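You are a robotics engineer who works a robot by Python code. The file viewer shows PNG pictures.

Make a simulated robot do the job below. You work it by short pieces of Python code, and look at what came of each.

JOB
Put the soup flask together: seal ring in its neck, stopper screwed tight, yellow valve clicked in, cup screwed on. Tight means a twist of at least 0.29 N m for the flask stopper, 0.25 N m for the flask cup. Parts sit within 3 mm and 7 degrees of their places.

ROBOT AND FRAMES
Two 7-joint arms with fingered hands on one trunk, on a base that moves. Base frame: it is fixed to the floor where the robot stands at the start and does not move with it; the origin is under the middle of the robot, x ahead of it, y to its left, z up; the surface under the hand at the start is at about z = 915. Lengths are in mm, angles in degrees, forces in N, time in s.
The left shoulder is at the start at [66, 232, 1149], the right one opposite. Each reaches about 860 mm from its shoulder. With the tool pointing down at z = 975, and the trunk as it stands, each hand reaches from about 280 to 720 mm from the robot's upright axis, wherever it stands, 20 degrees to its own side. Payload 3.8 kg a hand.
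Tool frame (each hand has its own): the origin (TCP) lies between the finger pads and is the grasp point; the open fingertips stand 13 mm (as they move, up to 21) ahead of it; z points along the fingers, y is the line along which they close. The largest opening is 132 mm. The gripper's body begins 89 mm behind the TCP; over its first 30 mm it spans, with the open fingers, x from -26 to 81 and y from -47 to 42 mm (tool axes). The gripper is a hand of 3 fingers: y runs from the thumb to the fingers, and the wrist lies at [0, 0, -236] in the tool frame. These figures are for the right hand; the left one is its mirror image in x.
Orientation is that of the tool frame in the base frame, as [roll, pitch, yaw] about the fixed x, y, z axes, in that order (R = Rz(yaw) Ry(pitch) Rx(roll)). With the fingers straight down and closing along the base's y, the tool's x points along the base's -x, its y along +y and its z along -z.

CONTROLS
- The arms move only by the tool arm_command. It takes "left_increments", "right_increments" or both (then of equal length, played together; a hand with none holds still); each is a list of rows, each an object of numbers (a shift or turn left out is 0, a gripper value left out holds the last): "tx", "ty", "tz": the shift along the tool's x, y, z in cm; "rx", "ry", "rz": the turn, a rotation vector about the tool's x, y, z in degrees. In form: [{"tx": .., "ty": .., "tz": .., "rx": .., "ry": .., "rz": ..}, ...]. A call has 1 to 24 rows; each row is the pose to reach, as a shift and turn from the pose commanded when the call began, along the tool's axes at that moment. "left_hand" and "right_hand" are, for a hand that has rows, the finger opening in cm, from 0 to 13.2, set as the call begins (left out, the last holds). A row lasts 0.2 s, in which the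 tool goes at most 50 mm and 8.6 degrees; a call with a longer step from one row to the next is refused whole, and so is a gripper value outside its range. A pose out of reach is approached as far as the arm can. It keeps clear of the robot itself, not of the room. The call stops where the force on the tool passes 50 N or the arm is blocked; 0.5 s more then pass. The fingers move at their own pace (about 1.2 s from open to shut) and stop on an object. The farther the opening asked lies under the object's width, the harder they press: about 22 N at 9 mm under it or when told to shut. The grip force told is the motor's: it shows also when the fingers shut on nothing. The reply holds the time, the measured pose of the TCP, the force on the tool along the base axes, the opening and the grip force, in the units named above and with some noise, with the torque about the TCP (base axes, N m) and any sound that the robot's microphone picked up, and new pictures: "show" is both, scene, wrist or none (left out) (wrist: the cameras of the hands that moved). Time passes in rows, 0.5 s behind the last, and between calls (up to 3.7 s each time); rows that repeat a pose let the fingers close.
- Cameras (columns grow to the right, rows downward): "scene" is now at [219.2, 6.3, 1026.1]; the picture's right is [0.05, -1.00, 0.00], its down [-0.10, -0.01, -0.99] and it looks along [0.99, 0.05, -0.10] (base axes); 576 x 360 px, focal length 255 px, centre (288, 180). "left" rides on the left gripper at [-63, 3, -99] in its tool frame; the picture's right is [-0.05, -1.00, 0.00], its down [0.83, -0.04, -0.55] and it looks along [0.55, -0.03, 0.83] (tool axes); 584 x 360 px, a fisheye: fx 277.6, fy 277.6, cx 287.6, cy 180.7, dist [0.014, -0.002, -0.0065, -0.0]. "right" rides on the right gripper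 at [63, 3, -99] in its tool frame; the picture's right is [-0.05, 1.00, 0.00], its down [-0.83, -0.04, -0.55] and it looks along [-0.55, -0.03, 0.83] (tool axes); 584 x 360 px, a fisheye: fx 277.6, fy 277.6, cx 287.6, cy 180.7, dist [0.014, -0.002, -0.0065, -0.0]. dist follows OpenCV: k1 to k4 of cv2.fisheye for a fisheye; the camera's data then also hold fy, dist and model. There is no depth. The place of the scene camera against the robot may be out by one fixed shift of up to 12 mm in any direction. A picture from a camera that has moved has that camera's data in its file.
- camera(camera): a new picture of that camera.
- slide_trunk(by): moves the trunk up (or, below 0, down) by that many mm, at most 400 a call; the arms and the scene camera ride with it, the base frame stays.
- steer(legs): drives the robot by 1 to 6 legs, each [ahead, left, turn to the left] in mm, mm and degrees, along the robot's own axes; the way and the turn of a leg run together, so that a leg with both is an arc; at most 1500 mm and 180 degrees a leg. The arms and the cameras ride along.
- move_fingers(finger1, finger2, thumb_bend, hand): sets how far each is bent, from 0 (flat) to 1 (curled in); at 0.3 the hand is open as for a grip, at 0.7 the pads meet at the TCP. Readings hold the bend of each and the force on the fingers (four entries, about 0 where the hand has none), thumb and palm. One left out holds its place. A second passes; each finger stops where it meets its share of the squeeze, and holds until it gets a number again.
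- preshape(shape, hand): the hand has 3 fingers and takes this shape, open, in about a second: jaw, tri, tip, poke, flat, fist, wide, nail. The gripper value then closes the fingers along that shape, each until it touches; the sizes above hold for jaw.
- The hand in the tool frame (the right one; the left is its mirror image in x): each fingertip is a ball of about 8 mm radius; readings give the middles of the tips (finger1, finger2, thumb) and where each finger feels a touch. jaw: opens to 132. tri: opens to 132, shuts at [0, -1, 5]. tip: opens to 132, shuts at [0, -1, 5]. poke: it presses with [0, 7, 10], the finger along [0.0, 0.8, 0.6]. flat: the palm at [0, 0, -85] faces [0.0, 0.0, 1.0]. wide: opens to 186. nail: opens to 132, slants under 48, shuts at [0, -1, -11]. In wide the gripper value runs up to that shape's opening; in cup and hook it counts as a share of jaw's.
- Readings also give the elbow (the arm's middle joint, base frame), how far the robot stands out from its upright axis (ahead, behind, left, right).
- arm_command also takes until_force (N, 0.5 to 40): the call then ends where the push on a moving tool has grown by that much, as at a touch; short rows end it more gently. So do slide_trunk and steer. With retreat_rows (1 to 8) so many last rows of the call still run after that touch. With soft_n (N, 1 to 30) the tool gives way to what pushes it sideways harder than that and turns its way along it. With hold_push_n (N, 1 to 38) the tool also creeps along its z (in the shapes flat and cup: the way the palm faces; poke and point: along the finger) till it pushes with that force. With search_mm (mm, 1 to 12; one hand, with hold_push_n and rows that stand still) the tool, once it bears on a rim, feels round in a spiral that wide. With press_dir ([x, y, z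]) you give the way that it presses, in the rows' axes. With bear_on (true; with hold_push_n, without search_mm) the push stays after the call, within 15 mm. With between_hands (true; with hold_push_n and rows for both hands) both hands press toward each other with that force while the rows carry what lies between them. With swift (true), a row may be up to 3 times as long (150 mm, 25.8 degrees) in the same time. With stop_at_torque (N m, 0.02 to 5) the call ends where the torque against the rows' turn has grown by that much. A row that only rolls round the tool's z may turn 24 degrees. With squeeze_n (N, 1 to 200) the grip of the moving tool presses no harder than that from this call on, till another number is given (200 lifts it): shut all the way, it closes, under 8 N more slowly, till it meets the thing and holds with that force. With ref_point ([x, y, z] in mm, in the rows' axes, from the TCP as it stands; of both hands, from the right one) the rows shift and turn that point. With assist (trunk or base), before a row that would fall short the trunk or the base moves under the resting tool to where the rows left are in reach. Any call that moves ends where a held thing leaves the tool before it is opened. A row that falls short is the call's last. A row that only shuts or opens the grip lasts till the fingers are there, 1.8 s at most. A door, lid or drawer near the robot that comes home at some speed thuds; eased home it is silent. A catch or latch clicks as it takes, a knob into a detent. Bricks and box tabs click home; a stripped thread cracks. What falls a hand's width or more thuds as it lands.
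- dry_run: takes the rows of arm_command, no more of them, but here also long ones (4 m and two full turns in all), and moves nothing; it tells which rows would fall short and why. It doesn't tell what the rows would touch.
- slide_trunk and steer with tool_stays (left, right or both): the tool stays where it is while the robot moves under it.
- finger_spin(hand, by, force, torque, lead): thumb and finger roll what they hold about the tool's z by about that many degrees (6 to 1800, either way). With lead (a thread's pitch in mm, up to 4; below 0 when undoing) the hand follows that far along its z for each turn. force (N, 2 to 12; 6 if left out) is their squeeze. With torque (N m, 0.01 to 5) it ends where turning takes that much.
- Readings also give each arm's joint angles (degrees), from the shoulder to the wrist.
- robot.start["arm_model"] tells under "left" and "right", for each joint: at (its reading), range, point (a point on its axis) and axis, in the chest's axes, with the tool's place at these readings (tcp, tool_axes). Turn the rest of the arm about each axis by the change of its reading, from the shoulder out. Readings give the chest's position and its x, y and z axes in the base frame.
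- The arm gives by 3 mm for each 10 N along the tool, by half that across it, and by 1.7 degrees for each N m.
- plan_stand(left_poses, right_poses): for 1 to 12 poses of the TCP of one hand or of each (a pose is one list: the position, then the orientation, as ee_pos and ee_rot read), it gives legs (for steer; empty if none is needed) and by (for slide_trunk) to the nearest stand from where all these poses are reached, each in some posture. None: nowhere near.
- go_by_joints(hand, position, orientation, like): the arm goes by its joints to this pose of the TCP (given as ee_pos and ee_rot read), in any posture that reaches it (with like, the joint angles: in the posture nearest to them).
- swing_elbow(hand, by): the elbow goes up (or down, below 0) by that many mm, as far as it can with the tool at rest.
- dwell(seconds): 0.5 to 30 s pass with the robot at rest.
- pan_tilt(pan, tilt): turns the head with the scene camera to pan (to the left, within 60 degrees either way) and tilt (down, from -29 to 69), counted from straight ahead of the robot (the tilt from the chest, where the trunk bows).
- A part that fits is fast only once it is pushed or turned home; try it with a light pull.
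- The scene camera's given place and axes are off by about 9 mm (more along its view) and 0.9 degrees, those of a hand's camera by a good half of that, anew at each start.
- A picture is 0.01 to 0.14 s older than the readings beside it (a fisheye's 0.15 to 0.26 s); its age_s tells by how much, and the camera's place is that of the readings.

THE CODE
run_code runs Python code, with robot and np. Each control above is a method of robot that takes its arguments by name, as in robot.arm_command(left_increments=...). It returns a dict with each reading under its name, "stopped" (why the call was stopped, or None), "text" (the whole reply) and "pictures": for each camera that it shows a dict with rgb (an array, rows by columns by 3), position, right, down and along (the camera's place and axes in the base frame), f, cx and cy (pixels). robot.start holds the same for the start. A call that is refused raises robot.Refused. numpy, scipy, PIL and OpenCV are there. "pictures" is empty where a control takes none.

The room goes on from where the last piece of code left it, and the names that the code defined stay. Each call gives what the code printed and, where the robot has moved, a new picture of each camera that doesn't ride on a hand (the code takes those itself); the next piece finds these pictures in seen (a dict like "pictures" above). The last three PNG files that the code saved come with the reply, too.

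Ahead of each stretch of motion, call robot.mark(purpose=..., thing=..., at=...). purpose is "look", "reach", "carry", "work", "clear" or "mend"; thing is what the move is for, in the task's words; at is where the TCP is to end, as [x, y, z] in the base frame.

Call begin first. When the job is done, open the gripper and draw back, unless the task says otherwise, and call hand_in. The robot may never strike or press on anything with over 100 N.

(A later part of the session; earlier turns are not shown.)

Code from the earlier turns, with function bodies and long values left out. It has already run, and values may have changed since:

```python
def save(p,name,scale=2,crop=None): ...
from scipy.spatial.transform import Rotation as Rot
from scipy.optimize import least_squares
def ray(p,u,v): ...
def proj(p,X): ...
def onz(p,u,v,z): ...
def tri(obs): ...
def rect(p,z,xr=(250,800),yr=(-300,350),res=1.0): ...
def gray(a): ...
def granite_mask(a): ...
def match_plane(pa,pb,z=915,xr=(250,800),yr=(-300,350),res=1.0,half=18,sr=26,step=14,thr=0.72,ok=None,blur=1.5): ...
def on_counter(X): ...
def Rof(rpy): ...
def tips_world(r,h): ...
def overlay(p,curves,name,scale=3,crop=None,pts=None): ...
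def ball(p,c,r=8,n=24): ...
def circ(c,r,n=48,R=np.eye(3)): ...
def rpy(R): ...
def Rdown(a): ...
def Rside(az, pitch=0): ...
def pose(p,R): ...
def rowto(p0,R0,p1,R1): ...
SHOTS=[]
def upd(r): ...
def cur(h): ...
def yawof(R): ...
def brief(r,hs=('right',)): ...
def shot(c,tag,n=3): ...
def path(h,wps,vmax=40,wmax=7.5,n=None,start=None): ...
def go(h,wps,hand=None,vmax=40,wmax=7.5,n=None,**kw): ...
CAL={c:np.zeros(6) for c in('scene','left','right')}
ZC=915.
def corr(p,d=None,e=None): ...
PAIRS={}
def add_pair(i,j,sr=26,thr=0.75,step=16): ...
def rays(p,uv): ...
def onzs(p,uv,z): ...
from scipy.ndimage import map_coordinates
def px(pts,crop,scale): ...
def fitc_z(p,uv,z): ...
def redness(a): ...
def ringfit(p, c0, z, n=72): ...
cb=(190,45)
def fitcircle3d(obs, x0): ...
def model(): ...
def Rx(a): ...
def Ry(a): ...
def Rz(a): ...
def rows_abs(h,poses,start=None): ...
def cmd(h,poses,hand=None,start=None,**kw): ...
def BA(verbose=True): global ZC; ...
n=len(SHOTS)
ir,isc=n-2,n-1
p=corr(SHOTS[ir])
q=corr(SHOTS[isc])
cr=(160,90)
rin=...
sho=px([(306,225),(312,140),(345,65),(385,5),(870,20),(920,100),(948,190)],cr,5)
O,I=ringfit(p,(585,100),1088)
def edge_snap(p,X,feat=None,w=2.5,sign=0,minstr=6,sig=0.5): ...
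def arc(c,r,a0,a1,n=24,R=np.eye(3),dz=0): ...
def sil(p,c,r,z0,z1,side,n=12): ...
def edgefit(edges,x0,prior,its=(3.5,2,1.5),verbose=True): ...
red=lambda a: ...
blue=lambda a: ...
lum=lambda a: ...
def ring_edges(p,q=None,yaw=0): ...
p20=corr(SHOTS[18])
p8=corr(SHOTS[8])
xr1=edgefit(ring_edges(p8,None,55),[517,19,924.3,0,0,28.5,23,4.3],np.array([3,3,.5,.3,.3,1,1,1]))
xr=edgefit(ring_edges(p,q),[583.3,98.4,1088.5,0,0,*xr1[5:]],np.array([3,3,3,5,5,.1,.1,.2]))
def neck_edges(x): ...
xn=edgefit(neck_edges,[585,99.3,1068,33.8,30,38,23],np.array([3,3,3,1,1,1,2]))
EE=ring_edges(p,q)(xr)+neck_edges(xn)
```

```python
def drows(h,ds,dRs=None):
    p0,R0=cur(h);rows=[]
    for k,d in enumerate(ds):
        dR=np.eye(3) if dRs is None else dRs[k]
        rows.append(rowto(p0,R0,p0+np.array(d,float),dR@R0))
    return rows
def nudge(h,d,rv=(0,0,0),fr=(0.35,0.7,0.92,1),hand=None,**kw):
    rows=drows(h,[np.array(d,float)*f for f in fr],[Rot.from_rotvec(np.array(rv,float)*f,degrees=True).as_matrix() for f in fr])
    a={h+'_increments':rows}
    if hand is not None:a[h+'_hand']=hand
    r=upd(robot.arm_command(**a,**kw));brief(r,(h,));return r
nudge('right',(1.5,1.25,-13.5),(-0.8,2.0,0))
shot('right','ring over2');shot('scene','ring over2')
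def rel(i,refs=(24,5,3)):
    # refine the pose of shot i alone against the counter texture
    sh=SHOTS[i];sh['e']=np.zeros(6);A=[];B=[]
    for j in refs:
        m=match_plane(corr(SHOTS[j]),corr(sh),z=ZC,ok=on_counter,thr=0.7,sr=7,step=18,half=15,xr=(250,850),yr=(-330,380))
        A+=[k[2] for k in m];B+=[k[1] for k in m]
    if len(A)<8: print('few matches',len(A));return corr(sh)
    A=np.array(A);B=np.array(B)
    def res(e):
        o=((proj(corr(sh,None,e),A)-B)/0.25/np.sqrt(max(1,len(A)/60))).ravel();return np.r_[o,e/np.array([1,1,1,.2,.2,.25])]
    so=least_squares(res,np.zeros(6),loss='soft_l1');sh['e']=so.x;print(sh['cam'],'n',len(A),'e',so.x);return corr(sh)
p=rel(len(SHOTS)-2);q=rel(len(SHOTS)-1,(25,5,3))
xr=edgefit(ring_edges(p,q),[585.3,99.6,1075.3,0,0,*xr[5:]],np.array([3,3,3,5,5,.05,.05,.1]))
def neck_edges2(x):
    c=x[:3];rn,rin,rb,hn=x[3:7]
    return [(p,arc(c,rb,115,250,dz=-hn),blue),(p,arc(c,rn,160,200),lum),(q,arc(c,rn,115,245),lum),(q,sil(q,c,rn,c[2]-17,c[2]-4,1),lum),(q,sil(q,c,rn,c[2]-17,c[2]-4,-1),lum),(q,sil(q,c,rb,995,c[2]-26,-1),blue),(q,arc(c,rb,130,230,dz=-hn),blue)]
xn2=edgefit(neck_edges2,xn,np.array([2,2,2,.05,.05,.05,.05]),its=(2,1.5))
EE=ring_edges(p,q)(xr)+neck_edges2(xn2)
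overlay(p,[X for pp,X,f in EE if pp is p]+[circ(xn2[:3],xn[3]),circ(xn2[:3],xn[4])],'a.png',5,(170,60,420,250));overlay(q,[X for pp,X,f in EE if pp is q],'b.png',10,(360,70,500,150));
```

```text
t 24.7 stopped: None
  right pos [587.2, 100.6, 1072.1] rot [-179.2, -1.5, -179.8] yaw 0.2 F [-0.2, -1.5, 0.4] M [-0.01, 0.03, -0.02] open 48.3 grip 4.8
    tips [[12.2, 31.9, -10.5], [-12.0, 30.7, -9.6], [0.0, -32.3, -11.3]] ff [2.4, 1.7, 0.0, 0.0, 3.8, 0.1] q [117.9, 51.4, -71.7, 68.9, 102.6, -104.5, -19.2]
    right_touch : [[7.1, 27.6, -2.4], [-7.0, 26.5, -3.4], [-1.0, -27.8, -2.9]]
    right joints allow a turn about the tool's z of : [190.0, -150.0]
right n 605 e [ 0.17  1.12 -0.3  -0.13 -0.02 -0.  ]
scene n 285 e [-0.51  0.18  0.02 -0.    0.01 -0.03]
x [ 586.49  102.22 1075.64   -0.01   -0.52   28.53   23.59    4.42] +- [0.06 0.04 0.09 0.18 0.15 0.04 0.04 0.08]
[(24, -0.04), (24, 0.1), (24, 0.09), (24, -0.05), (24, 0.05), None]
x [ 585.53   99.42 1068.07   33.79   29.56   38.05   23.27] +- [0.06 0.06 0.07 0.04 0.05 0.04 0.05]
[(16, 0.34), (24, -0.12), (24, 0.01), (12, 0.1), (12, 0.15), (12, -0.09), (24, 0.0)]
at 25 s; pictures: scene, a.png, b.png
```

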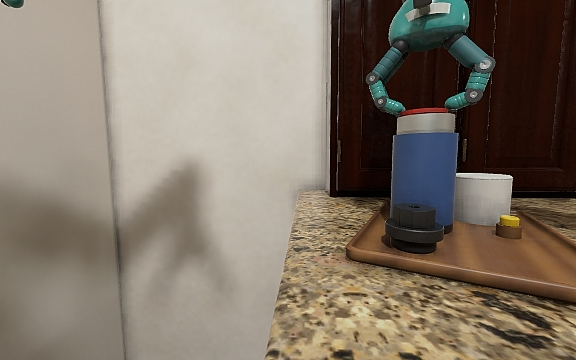

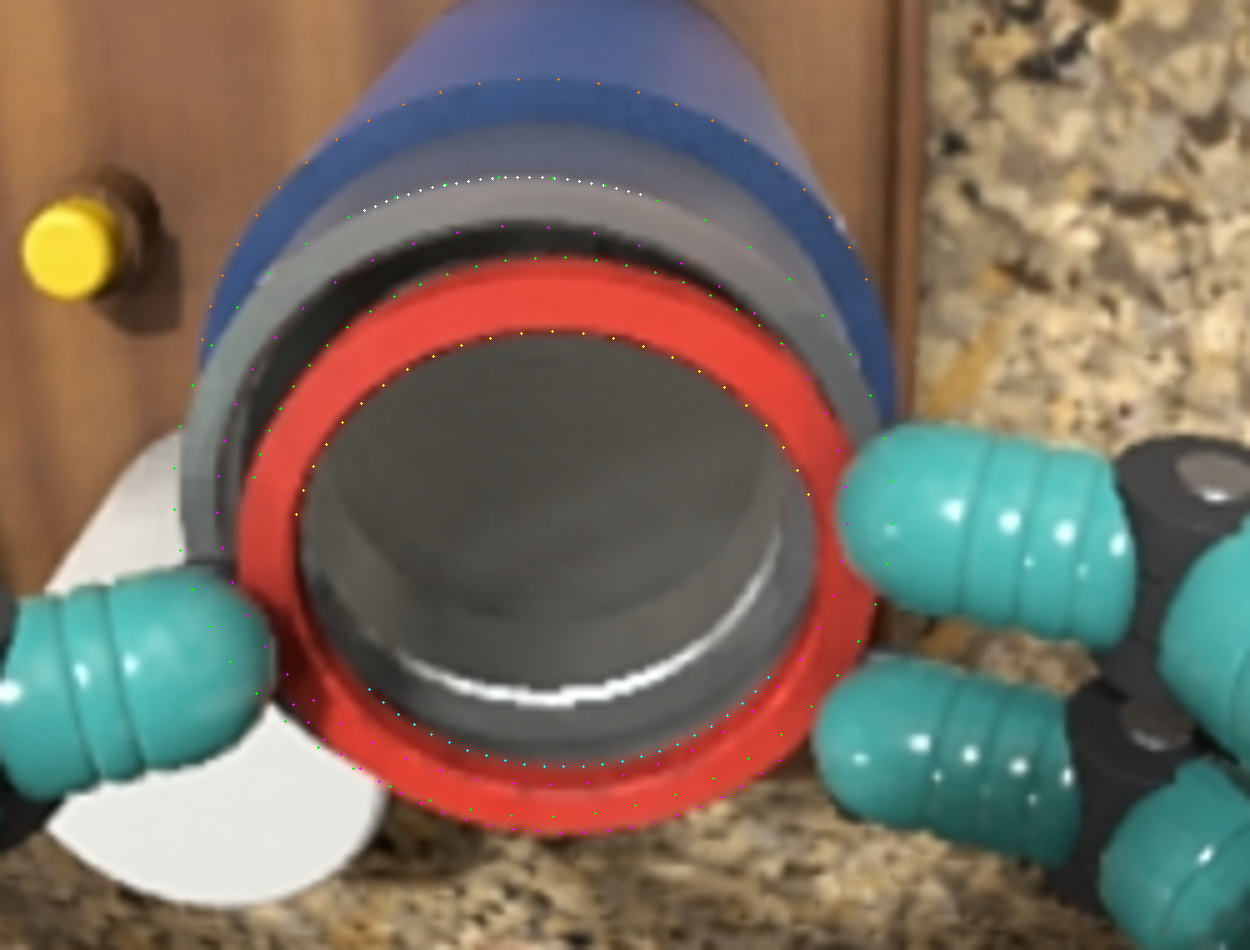

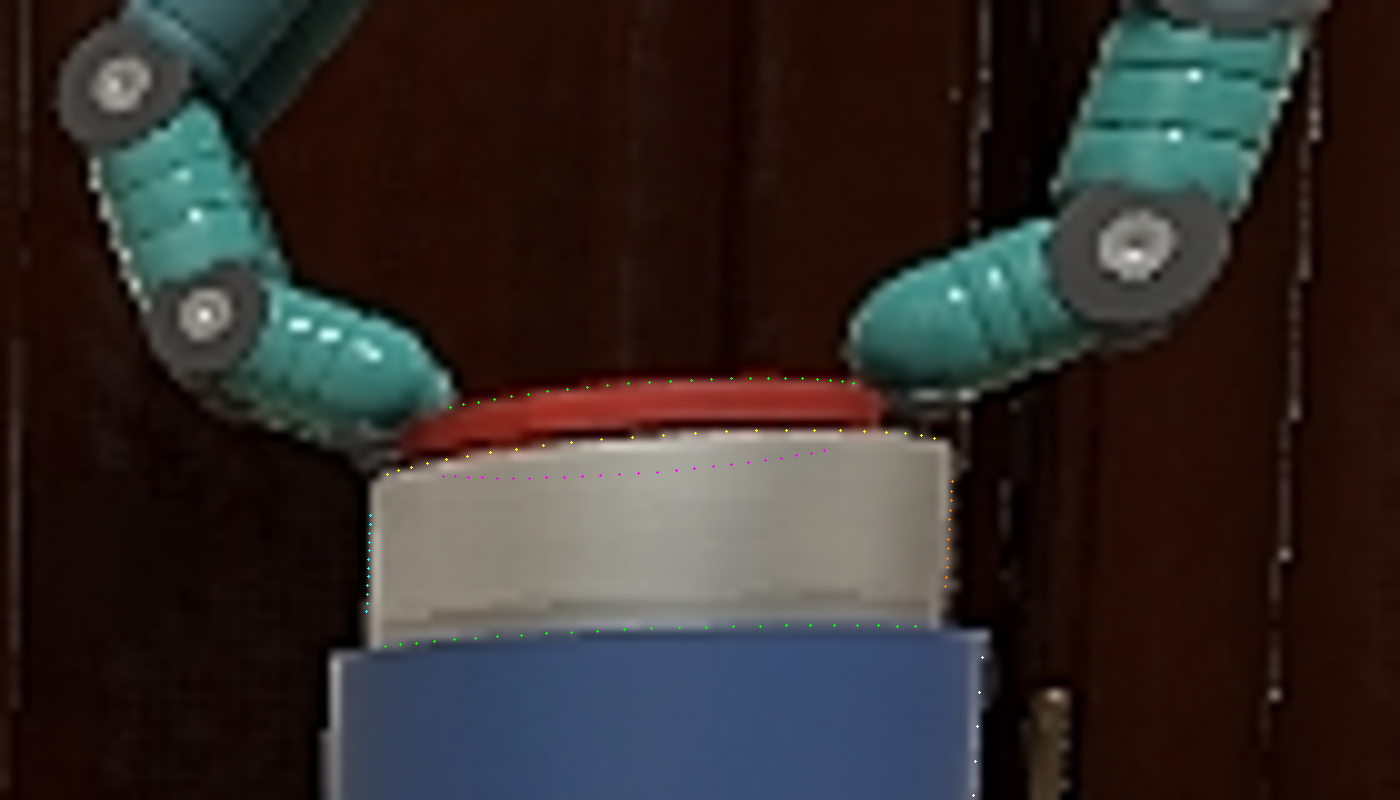

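```python
def measure_ring(z):
    global p,q,xr,xn2
    shot('right','ring over');shot('scene','ring over')
    p=rel(len(SHOTS)-2);q=rel(len(SHOTS)-1,(25,5,3))
    f=lambda x:ring_edges(p,q)(x)[:5]
    O,I=ringfit(p,(585.5,99.5),z);c,_,_=fitc_z(p,I,z)
    xr=edgefit(f,[c[0]+1,c[1],z,0,-0.5,*xr[5:]],np.array([3,3,3,1,1,.05,.05,.1]))
    xn2=edgefit(neck_edges2,xn,np.array([2,2,2,.05,.05,.05,.05]),its=(2,1.5))
    print('ring - neck',xr[:3]-xn2[:3])
    EE=f(xr)+neck_edges2(xn2)
    overlay(p,[X for pp,X,f in EE if pp is p]+[circ(xn2[:3],xn[3]),circ(xn2[:3],xn[4])],'a.png',5,(170,60,420,250));overlay(q,[X for pp,X,f in EE if pp is q],'b.png',10,(360,70,500,150));
nudge('right',(-0.9,-2.6,-1.8),fr=(0.5,0.9,1))
measure_ring(1073.8)
```

```text
t 25.4 stopped: None
  right pos [585.9, 98.7, 1069.6] rot [-179.0, -2.1, -179.9] yaw 0.1 F [0.8, 0.3, -0.4] M [0.01, 0.0, 0.0] open 48.3 grip 4.6
    tips [[12.2, 31.9, -10.5], [-12.0, 30.7, -9.6], [0.0, -32.3, -11.3]] ff [2.3, 1.7, 0.0, 0.0, 3.8, 0.0] q [117.6, 51.5, -71.7, 69.3, 102.8, -104.7, -19.1]
    right_touch : [[6.5, 28.4, -2.2], [-6.8, 27.2, -3.2], [-0.8, -28.3, -2.8]]
    right joints allow a turn about the tool's z of : [190.0, -150.0]
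right n 595 e [ 2.08  2.28  1.19 -0.05  0.02 -0.19]
scene n 284 e [-0.51  0.07  0.    0.    0.01 -0.02]
x [ 586.37  100.94 1073.65   -0.51   -0.06   28.52   23.59    4.5 ] +- [0.06 0.04 0.09 0.19 0.15 0.04 0.04 0.08]
[(24, -0.1), (23, 0.09), (24, 0.09), (24, -0.1), (24, -0.0)]
x [ 585.52   99.47 1068.1    33.8    29.56   38.05   23.27] +- [0.05 0.06 0.07 0.04 0.05 0.04 0.05]
[(15, 0.41), (24, 0.0), (24, -0.0), (12, 0.1), (12, 0.25), (12, 0.01), (24, -0.0)]
ring - neck [0.86 1.47 5.55]
at 25 s; pictures: scene, a.png, b.png
```

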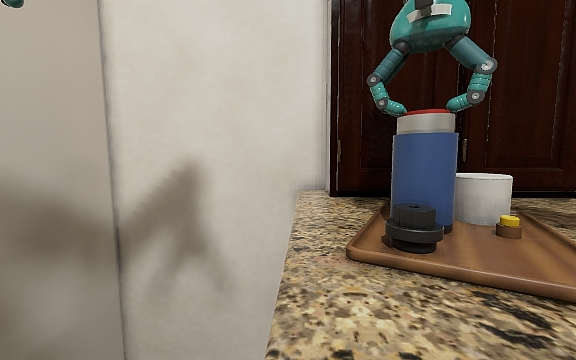

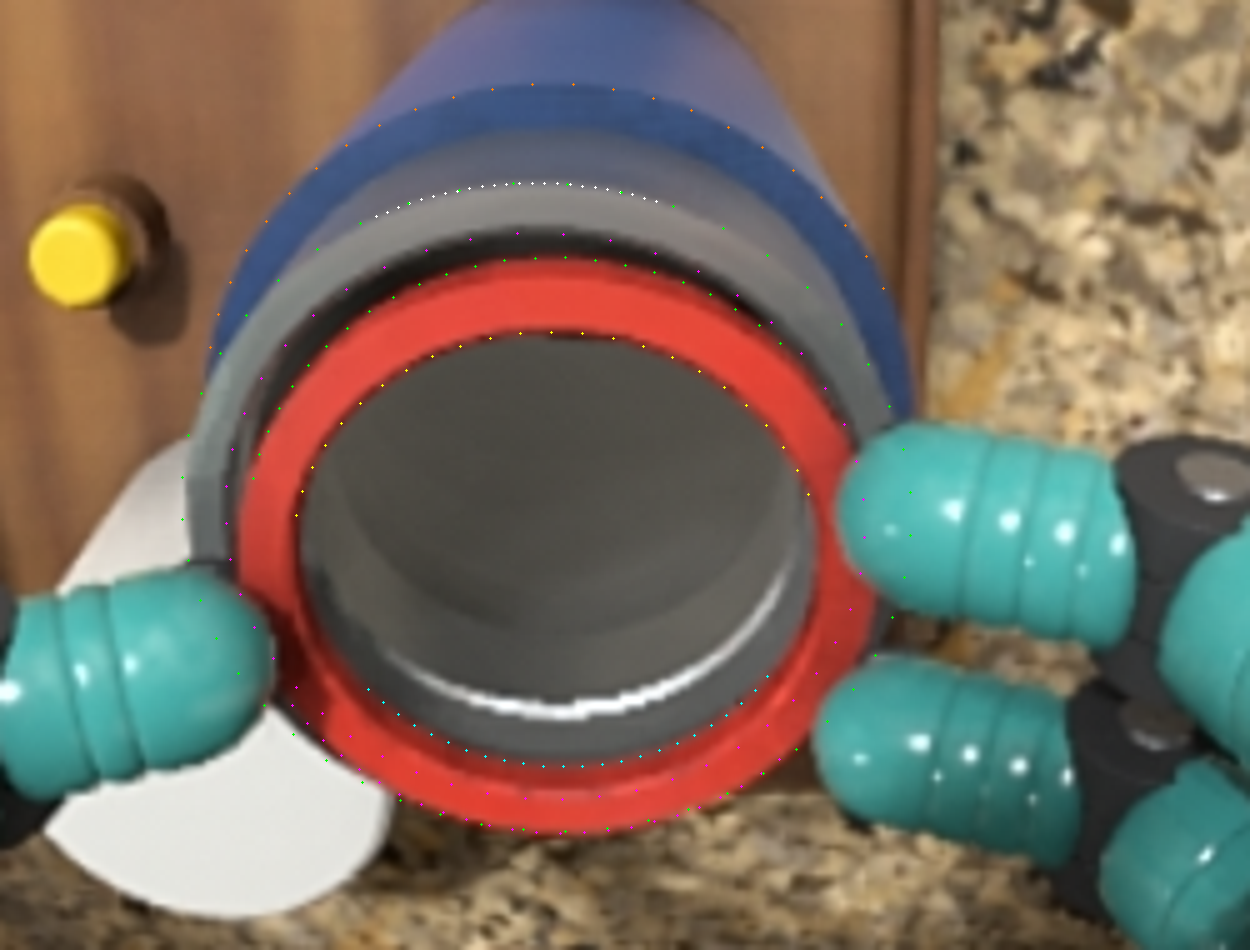

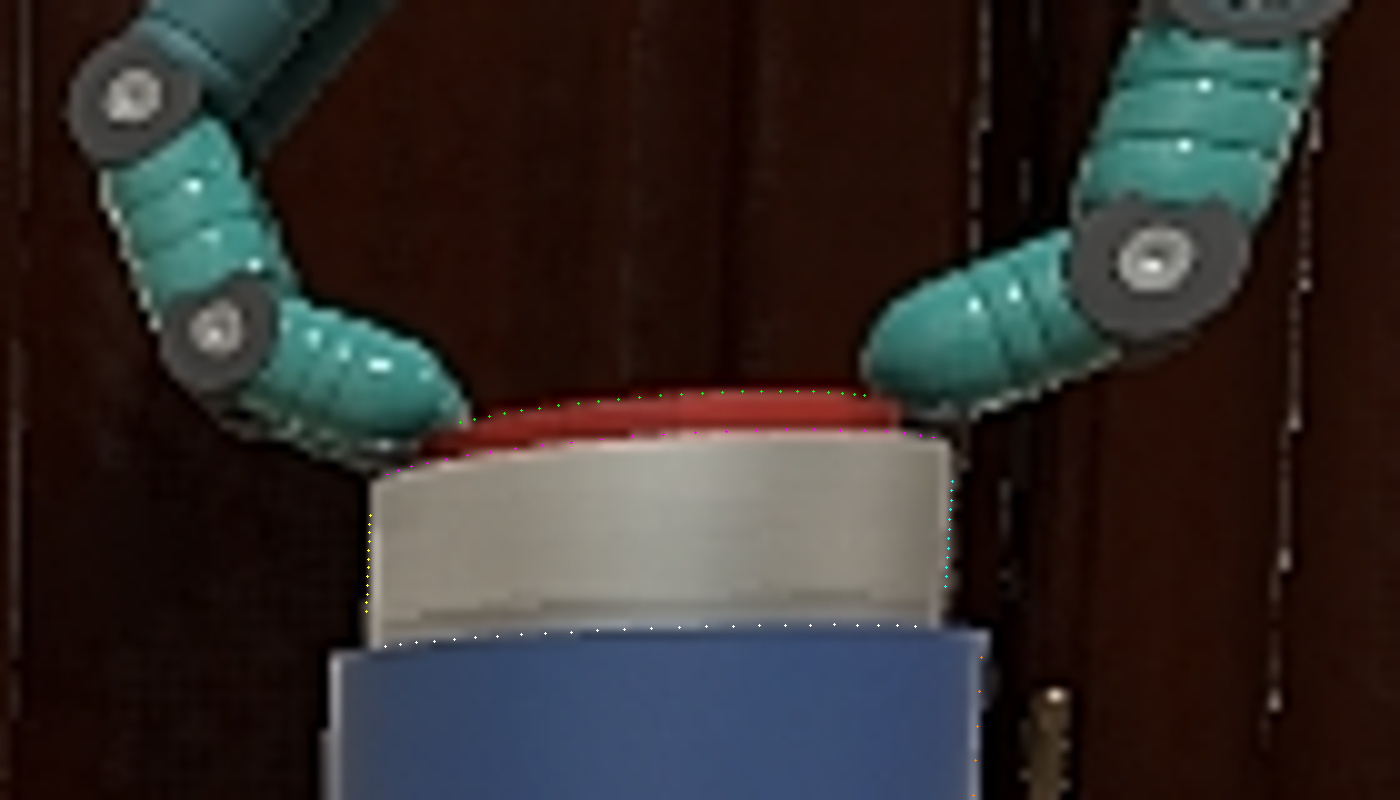

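```python
ds=[(-0.5,-0.8,0),(-0.9,-1.6,-0.3),(-0.9,-1.6,-0.9),(-0.9,-1.6,-1.5),(-0.9,-1.6,-2.1),(-0.9,-1.6,-2.7),(-0.9,-1.6,-3.3),(-0.9,-1.6,-3.9),(-0.9,-1.6,-4.5)]
r=upd(robot.arm_command(right_increments=drows('right',ds),until_force=1.8));brief(r)
measure_ring(1071.5)
```

```text
t 27.4 stopped: stopped in row 8 (right hand): the force on the tool changed by as much as was asked; the commanded pose now lies on the row's line, as far along as the tool got
  right pos [584.7, 97.0, 1069.2] rot [-178.9, -2.1, -179.9] yaw 0.1 F [0.4, 1.3, 0.8] M [-0.04, -0.01, 0.02] open 48.4 grip 4.7
    tips [[12.2, 31.9, -10.5], [-12.0, 31.4, -11.1], [-0.1, -32.7, -12.0]] ff [2.2, 2.4, 0.1, 0.1, 4.2, 0.0] q [117.3, 52.0, -71.5, 70.1, 102.8, -104.6, -18.7]
    right_touch : [[6.5, 28.3, -3.1], [-6.4, 27.4, -3.5], [-0.6, -26.3, -3.0]]
    right joints allow a turn about the tool's z of : [190.0, -150.0]
    stopped in row 8 (right hand) : the force on the tool changed by as much as was asked; the commanded pose now lies on the row's line, as far along as the tool got
right n 585 e [ 2.99  1.4   0.02 -0.1  -0.09 -0.15]
scene n 279 e [-0.47  0.08  0.01  0.01  0.01 -0.01]
x [ 585.6    98.19 1070.03   -0.01   -2.8    28.61   23.59    4.49] +- [0.07 0.06 0.09 0.23 0.17 0.04 0.04 0.08]
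[(22, 0.65), (24, -0.0), (24, -0.01), (24, -0.01), (24, 0.1)]
x [ 585.39   99.32 1068.02   33.81   29.56   38.08   23.27] +- [0.05 0.06 0.07 0.04 0.05 0.04 0.05]
[(18, 0.43), (24, -0.1), (24, 0.01), (12, -0.01), (12, 0.23), (12, -0.01), (24, 0.01)]
ring - neck [ 0.21 -1.12  2.01]
at 27 s; pictures: scene, a.png, b.png
```

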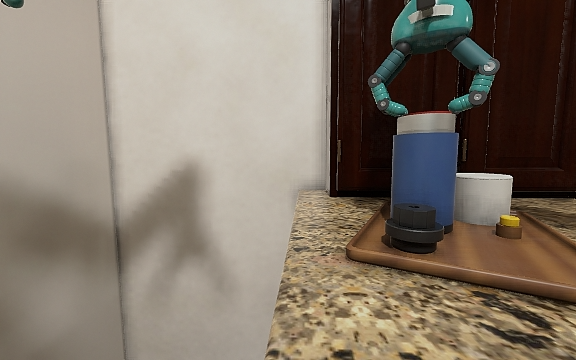

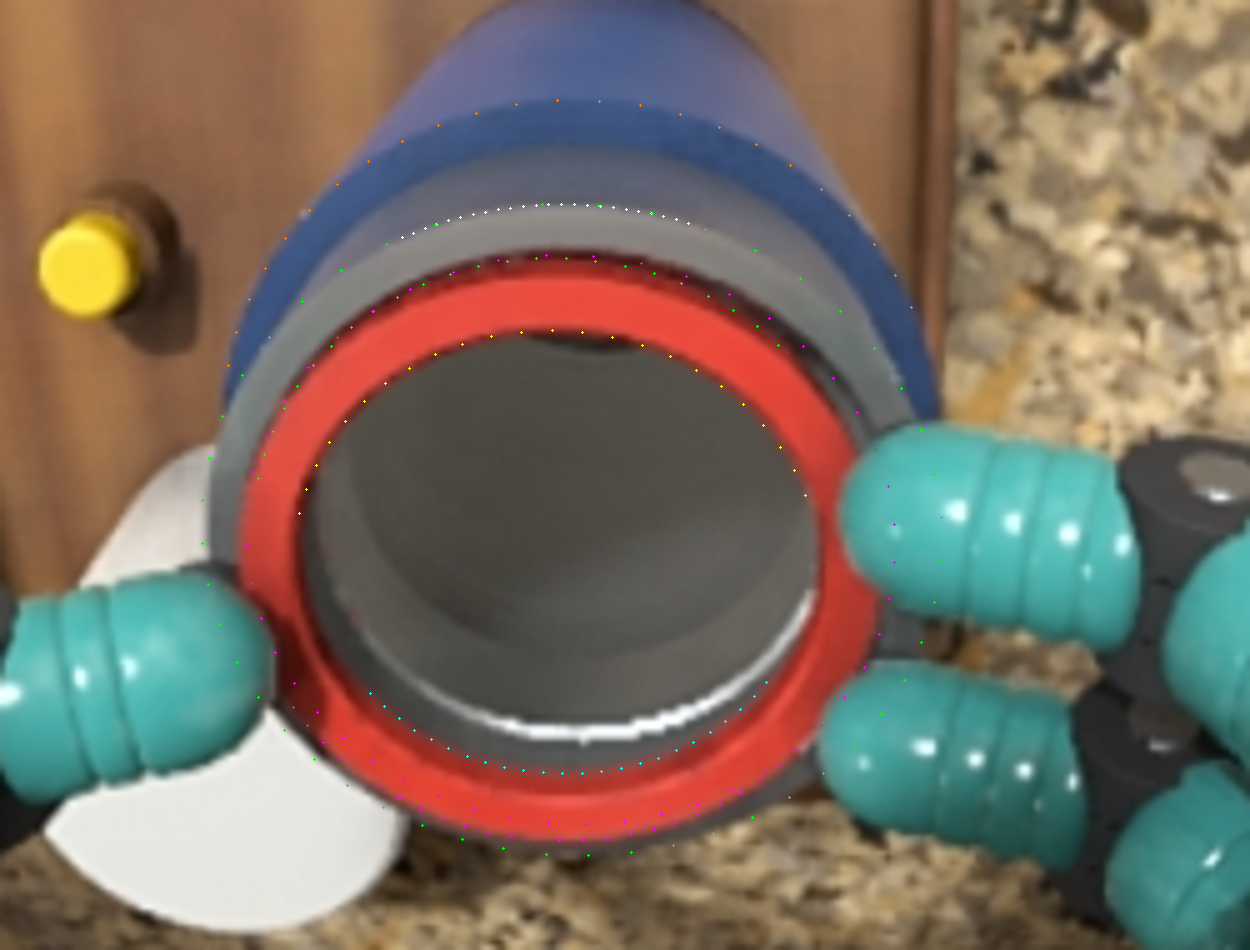

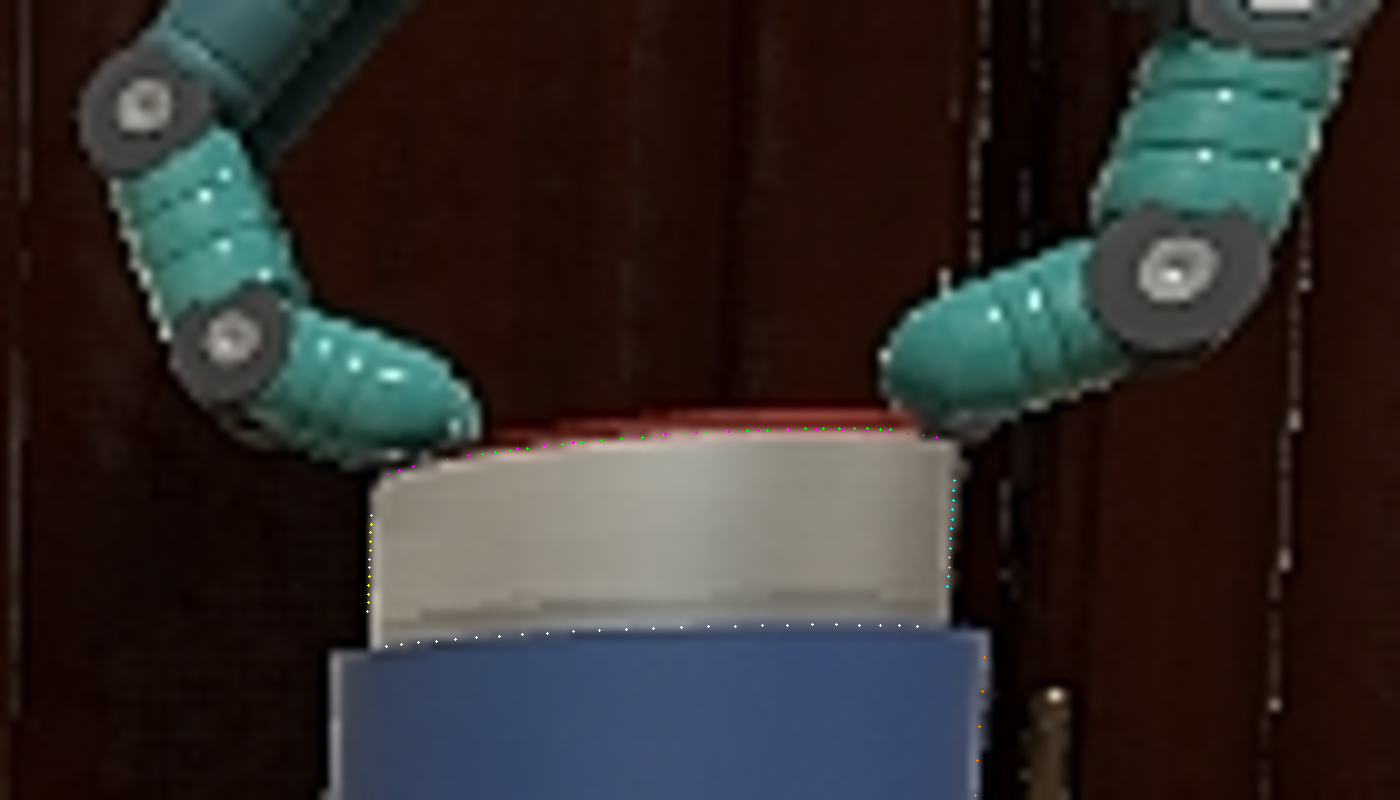

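```python
robot.mark(purpose='clear',thing='seal ring',at=[585,99,1078])
r=upd(robot.arm_command(right_increments=drows('right',[(0,0.4,0.4),(0,0.6,1.6),(0,0.6,3.5),(0,0.6,6),(0,0.6,8)]),right_hand=5.4));brief(r)
p=shot('right','ring released');q=shot('scene','ring released')
save(p,'a.png',5,(170,60,420,250));save(q,'b.png',10,(360,70,500,150))
```

```text
t 29.4 stopped: None
  right pos [585.9, 97.6, 1076.0] rot [-179.3, -2.1, 180.0] yaw 0.0 F [0.6, 0.2, 0.4] M [0.01, 0.01, 0.0] open 54.4 grip 0.1
    tips [[12.1, 34.9, -7.5], [-11.5, 36.0, -5.6], [0.0, -34.3, -8.2]] ff [0.1, 0.0, 0.0, 0.1, 0.0, 0.1] q [117.9, 51.8, -71.2, 69.4, 102.9, -105.2, -18.9]
    right joints allow a turn about the tool's z of : [190.0, -150.0]
at 29 s; pictures: scene, a.png, b.png
```

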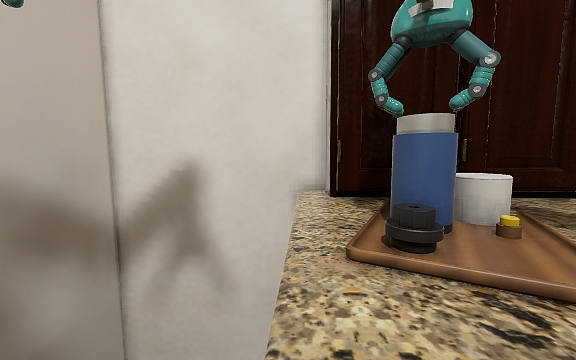

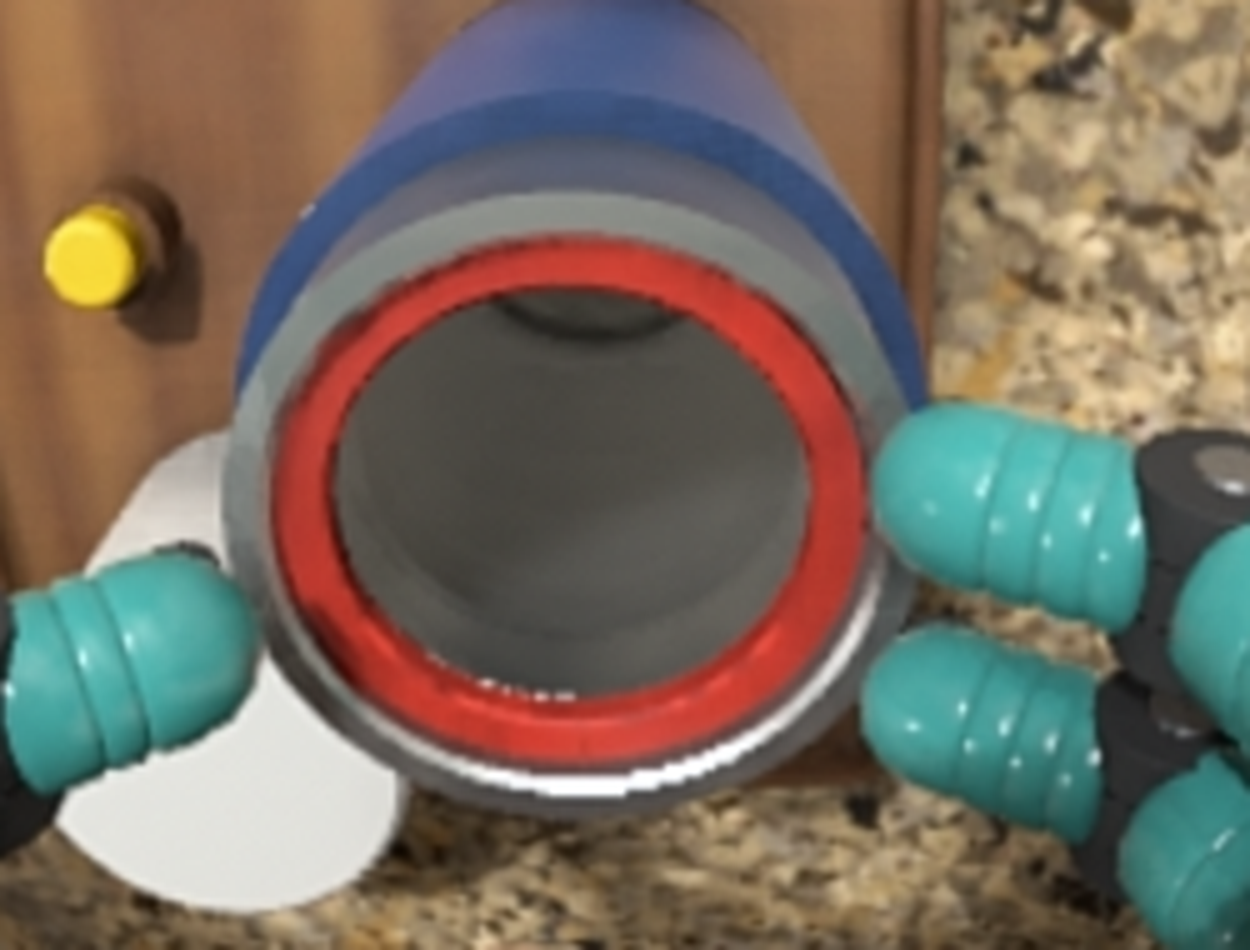

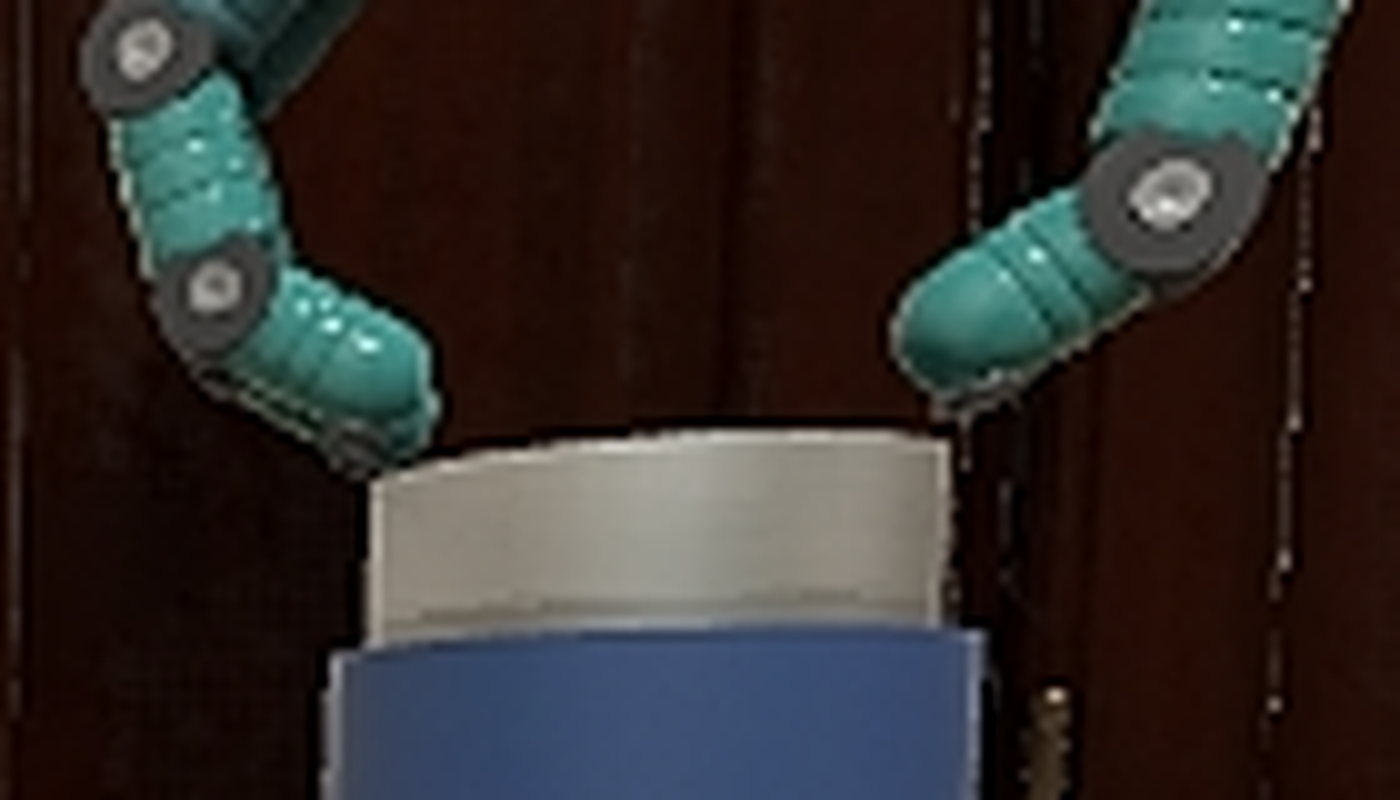

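```python
p=rel(len(SHOTS)-2);q=rel(len(SHOTS)-1,(25,5,3))
xn2=edgefit(neck_edges2,xn,np.array([2,2,2,.05,.05,.05,.05]),its=(2,1.5))
f=lambda x:ring_edges(p,None)(x)[1:]
xr=edgefit(f,[585.4,99.4,1063,0,0,28.5,23.6,4.3],np.array([3,3,4,4,4,.05,.05,.1]))
print(xr[:3]-xn2[:3])
# ledge's inner edge (highlight) in the earlier picture
p26=corr(SHOTS[26]);hl=px([(410,660),(480,688),(560,698),(640,688),(700,655),(745,605),(775,545)],(170,60),5)
for z in(1056,1058,1060,1062):print(z,fitc_z(p26,hl,z))
# stopper
s25=corr(SHOTS[25]);p5=corr(SHOTS[5]);p3=corr(SHOTS[3]);s0=corr(SHOTS[0]);s6=corr(SHOTS[6])
print('hole',tri([(p5,*px((1070,470),cb,7)),(p3,*px((466,298),(460,80),7)),(corr(SHOTS[1]),380.7,46.7),(s0,211.3,201.6),(s6,*px((310,728),(370,100),7))]))
print('valve top',tri([(p5,*px((152,735),cb,7)),(s0,301.7,204.6),(s6,508.5,214.8),(p,*px((89,260),(170,60),5))]))
vs=px([(1045,315),(1148,322),(1207,385),(1218,478),(1170,568),(1085,618),(985,612),(922,548),(907,455),(955,368)],cb,7)
V=onzs(p5,vs,963.5);c=V.mean(0);print(c,np.linalg.norm(V-c,axis=1),np.degrees(np.arctan2(*(V-c)[:,1::-1].T)))
def stop_edges(x):
    c=np.r_[x[:2],0];rf,rp,zt,zb,z0=x[2:7];E=[]
    E+=[(p5,arc(c,rf,-100,-20,dz=zb),lum),(p5,arc(c,rf,130,260,dz=zb),lum),(p5,arc(c,rf,70,120,dz=zt),lum),(s6,arc(c,rf,125,240,dz=zb),lum),(s6,arc(c,rp,130,250,dz=z0),lum),(s6,sil(s6,c,rf,zb+2,zt-2,1,5),lum),(s6,sil(s6,c,rf,zb+2,zt-2,-1,5),lum),(s6,sil(s6,c,rp,z0+1,z0+6,-1,5),lum),(s6,arc(c,rf,60,100,8,dz=zt),lum),(s0,arc(c,rp,140,260,dz=z0),lum),(s0,arc(c,rf,140,260,dz=zb),lum)]
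    return E
xs=edgefit(stop_edges,[496.5,104.5,28,22,944,934,920.2],np.array([2,2,2,2,3,3,.5]),its=(2.5,1.5))
EE=stop_edges(xs)
overlay(p5,[X for pp,X,f in EE if pp is p5],'a.png',9,(295,60,385,150));overlay(s6,[X for pp,X,f in EE if pp is s6],'b.png',12,(375,190,455,260));
```

```text
right n 592 e [ 1.71  1.04 -1.87 -0.12 -0.07 -0.11]
scene n 283 e [-0.53  0.2  -0.01 -0.    0.01 -0.02]
x [ 585.66   99.62 1068.1    33.79   29.56   38.05   23.28] +- [0.06 0.06 0.07 0.04 0.05 0.04 0.05]
[(16, 0.55), (24, -0.11), (24, 0.0), (12, 0.1), (12, 0.2), (12, 0.0), (24, 0.0)]
x [ 585.11   99.51 1064.88   -0.4    -0.44   28.52   23.58    4.33] +- [0.19 0.06 0.43 0.26 0.44 0.05 0.04 0.09]
[(20, 0.01), (24, -0.0), (24, -0.01)]
[-0.55 -0.11 -3.22]
1056 (array([589.  , 100.19]), np.float64(23.91165530915379), np.float64(0.23875521451413984))
1058 (array([587.97, 100.36]), np.float64(23.528286614302466), np.float64(0.23492732080350184))
1060 (array([586.93, 100.54]), np.float64(23.144917919485117), np.float64(0.2310994270926184))
1062 (array([585.89, 100.71]), np.float64(22.761549224649798), np.float64(0.22727153338185765))
hole (array([496.71, 104.61, 963.72]), [array([-0.12,  0.12]), array([-0.11, -0.08]), array([0.19, 0.14]), array([ 0.11, -0.15]), array([-0.51,  0.09])])
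valve top (array([589.22,   3.84, 942.28]), [array([ 0.11, -0.11]), array([-0.18, -0.15]), array([0.04, 0.26]), array([-0.33,  0.23])])
[496.68 104.08 963.5 ] [20.32 21.57 20.92 20.   19.9  20.98 21.92 20.94 20.19 19.47] [-146.73  177.47  146.5   110.65   70.76   33.87   -2.16  -35.49  -71.53 -108.93]
x [496.61 104.53  28.05  22.11 945.14 933.67 920.29] +- [0.12 0.07 0.07 0.16 0.25 0.07 0.1 ]
[(15, 0.02), (22, -0.01), (24, 0.02), (21, -0.01), (24, 0.0), (5, 0.06), (5, 0.43), (5, 0.1), (8, -0.45), (24, -0.05), (22, 0.05)]
at 29 s; pictures: a.png, b.png
```

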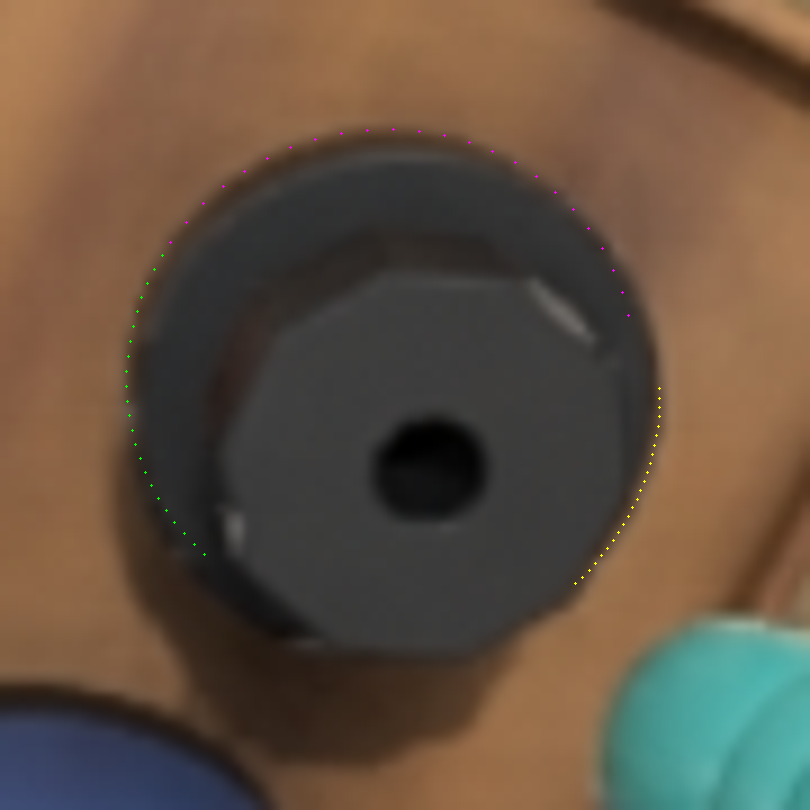

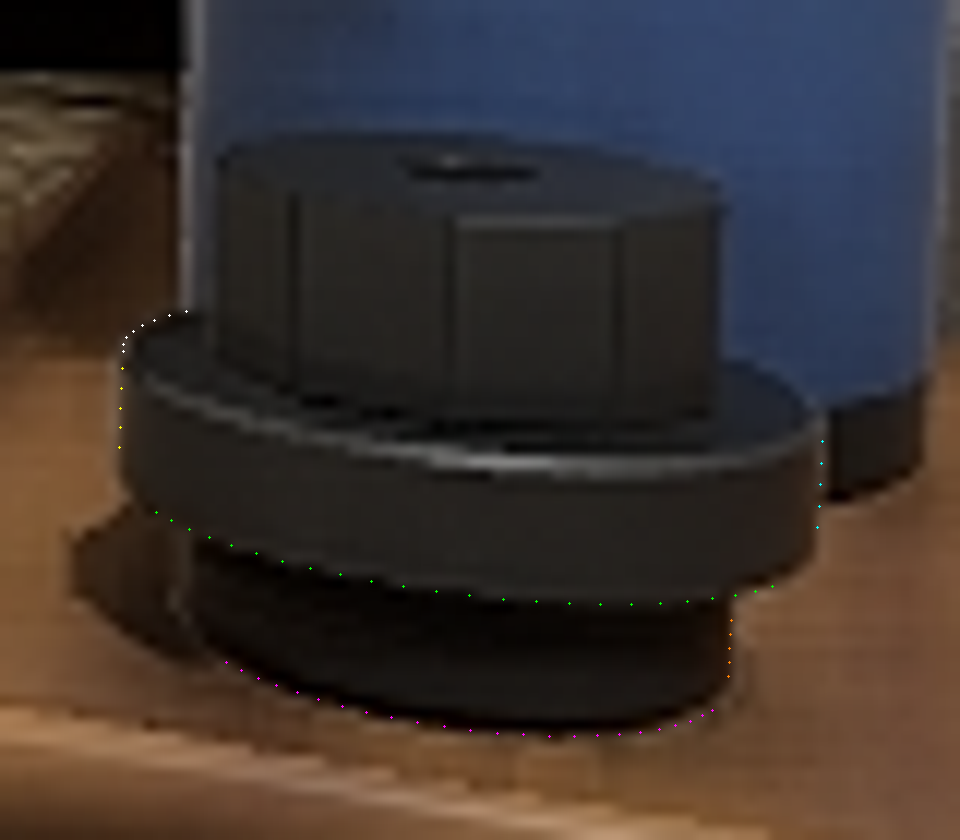

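```python
FL=np.array([585.5,99.5]);AZ=-55;dz=np.array([np.cos(np.radians(AZ)),np.sin(np.radians(AZ))])
RL=Rside(AZ)
lw=[(np.r_[FL-200*dz,1025],RL)]
rw=[((580,99,1100),Rdown(0)),((515,103,1092),Rdown(-1)),((496.7,104.5,1000),Rdown(-1))]
lrows=path('left',lw);N=len(lrows);rrows=path('right',rw,n=N);print(N)
print(robot.dry_run(left_increments=lrows,right_increments=rrows)['text'])
pl,Rl=cur('left')
print(robot.dry_run(left_increments=lrows[1::2]+[rowto(pl,Rl,np.r_[FL,1000],RL)])['text'])
```

```text
21
every row is in reach
left fingertips at the last pose, as now bent (base frame): [[534.0, 301.0, 1038.0], [534.0, 301.0, 1014.0], [412.0, 216.0, 1026.0]]
right fingertips at the last pose, as now bent (base frame): [[484.0, 139.0, 1007.0], [508.0, 139.0, 1006.0], [495.0, 69.0, 1008.0]]
every row is in reach
left fingertips at the last pose, as now bent (base frame): [[649.0, 137.0, 1013.0], [649.0, 137.0, 989.0], [527.0, 53.0, 1001.0]]
at 29 s; pictures: scene
```

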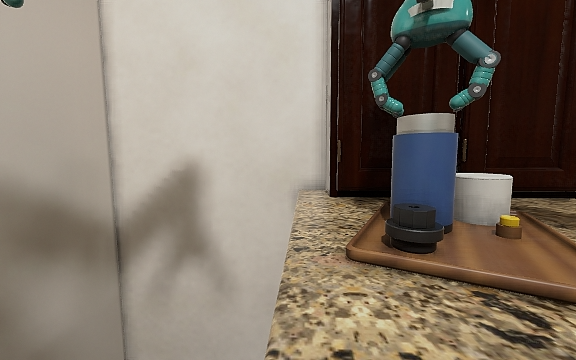

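```python
robot.mark(purpose='reach',thing='flask stopper (right hand), flask (left hand)',at=[496.7,104.5,962])
r=upd(robot.arm_command(left_increments=lrows,right_increments=rrows,right_hand=13.2,left_hand=11.5,squeeze_n=200));brief(r,('left','right'))
r=upd(robot.preshape(shape='jaw',hand='right'));brief(r)
shot('right','stopper pre');shot('scene','stopper pre');l=shot('left','flask pre')
p=rel(len(SHOTS)-3);q=rel(len(SHOTS)-2,(25,5,3))
def stopper_model(c,dz=0): return [circ((c[0],c[1],963.7+dz),20.7),circ((c[0],c[1],963.7+dz),5.5,20),circ((c[0],c[1],945.1+dz),28),circ((c[0],c[1],933.7+dz),28)]
overlay(p,stopper_model((496.65,104.55))+[circ((*FL,920.3),38)],'a.png',2.3);save(l,'b.png',2)
```

```text
t 33.9 stopped: None
  left pos [469.8, 262.8, 1025.7] rot [52.2, 89.9, -2.8] yaw -55.0 F [0.1, 0.2, 0.7] M [0.02, -0.01, 0.02] open 114.1 grip 0.2
    tips [[-12.3, 65.4, 4.1], [11.5, 66.0, 5.3], [-0.4, -66.9, 3.8]] ff [0.0, 0.1, 0.0, 0.0, 0.0, 0.1] q [56.4, 53.8, -32.0, 98.4, 140.7, -39.1, 16.6]
  right pos [495.7, 102.1, 1000.7] rot [180.0, 0.2, 179.1] yaw -0.9 F [-0.3, -0.2, -0.1] M [0.03, -0.01, 0.01] open 132.0 grip 0.1
    tips [[12.7, 73.8, 5.7], [-12.1, 74.3, 4.4], [0.3, -74.7, 3.7]] ff [0.0, 0.1, 0.0, 0.1, 0.0, 0.1] q [113.6, 57.1, -75.2, 98.4, 103.0, -92.3, 2.7]
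    left joints allow a turn about the tool's z of : [210.0, -170.0]
    right joints allow a turn about the tool's z of : [170.0, -170.0]
t 34.8 stopped: None
  right pos [495.6, 102.3, 1000.7] rot [180.0, 0.2, 179.1] yaw -0.9 F [-1.0, 0.0, 0.1] M [-0.01, 0.0, 0.01] open 132.0 grip 0.1
    tips [[12.7, 73.8, 5.7], [-12.1, 74.3, 4.4], [0.3, -74.7, 3.7]] ff [0.1, 0.0, 0.0, 0.1, 0.0, 0.0] q [113.6, 57.1, -75.2, 98.4, 103.0, -92.3, 2.7]
right n 374 e [ 1.91  2.17 -0.66 -0.03 -0.16 -0.08]
scene n 208 e [-0.55  0.19  0.03 -0.02  0.02 -0.03]
at 35 s; pictures: scene, a.png, b.png
```

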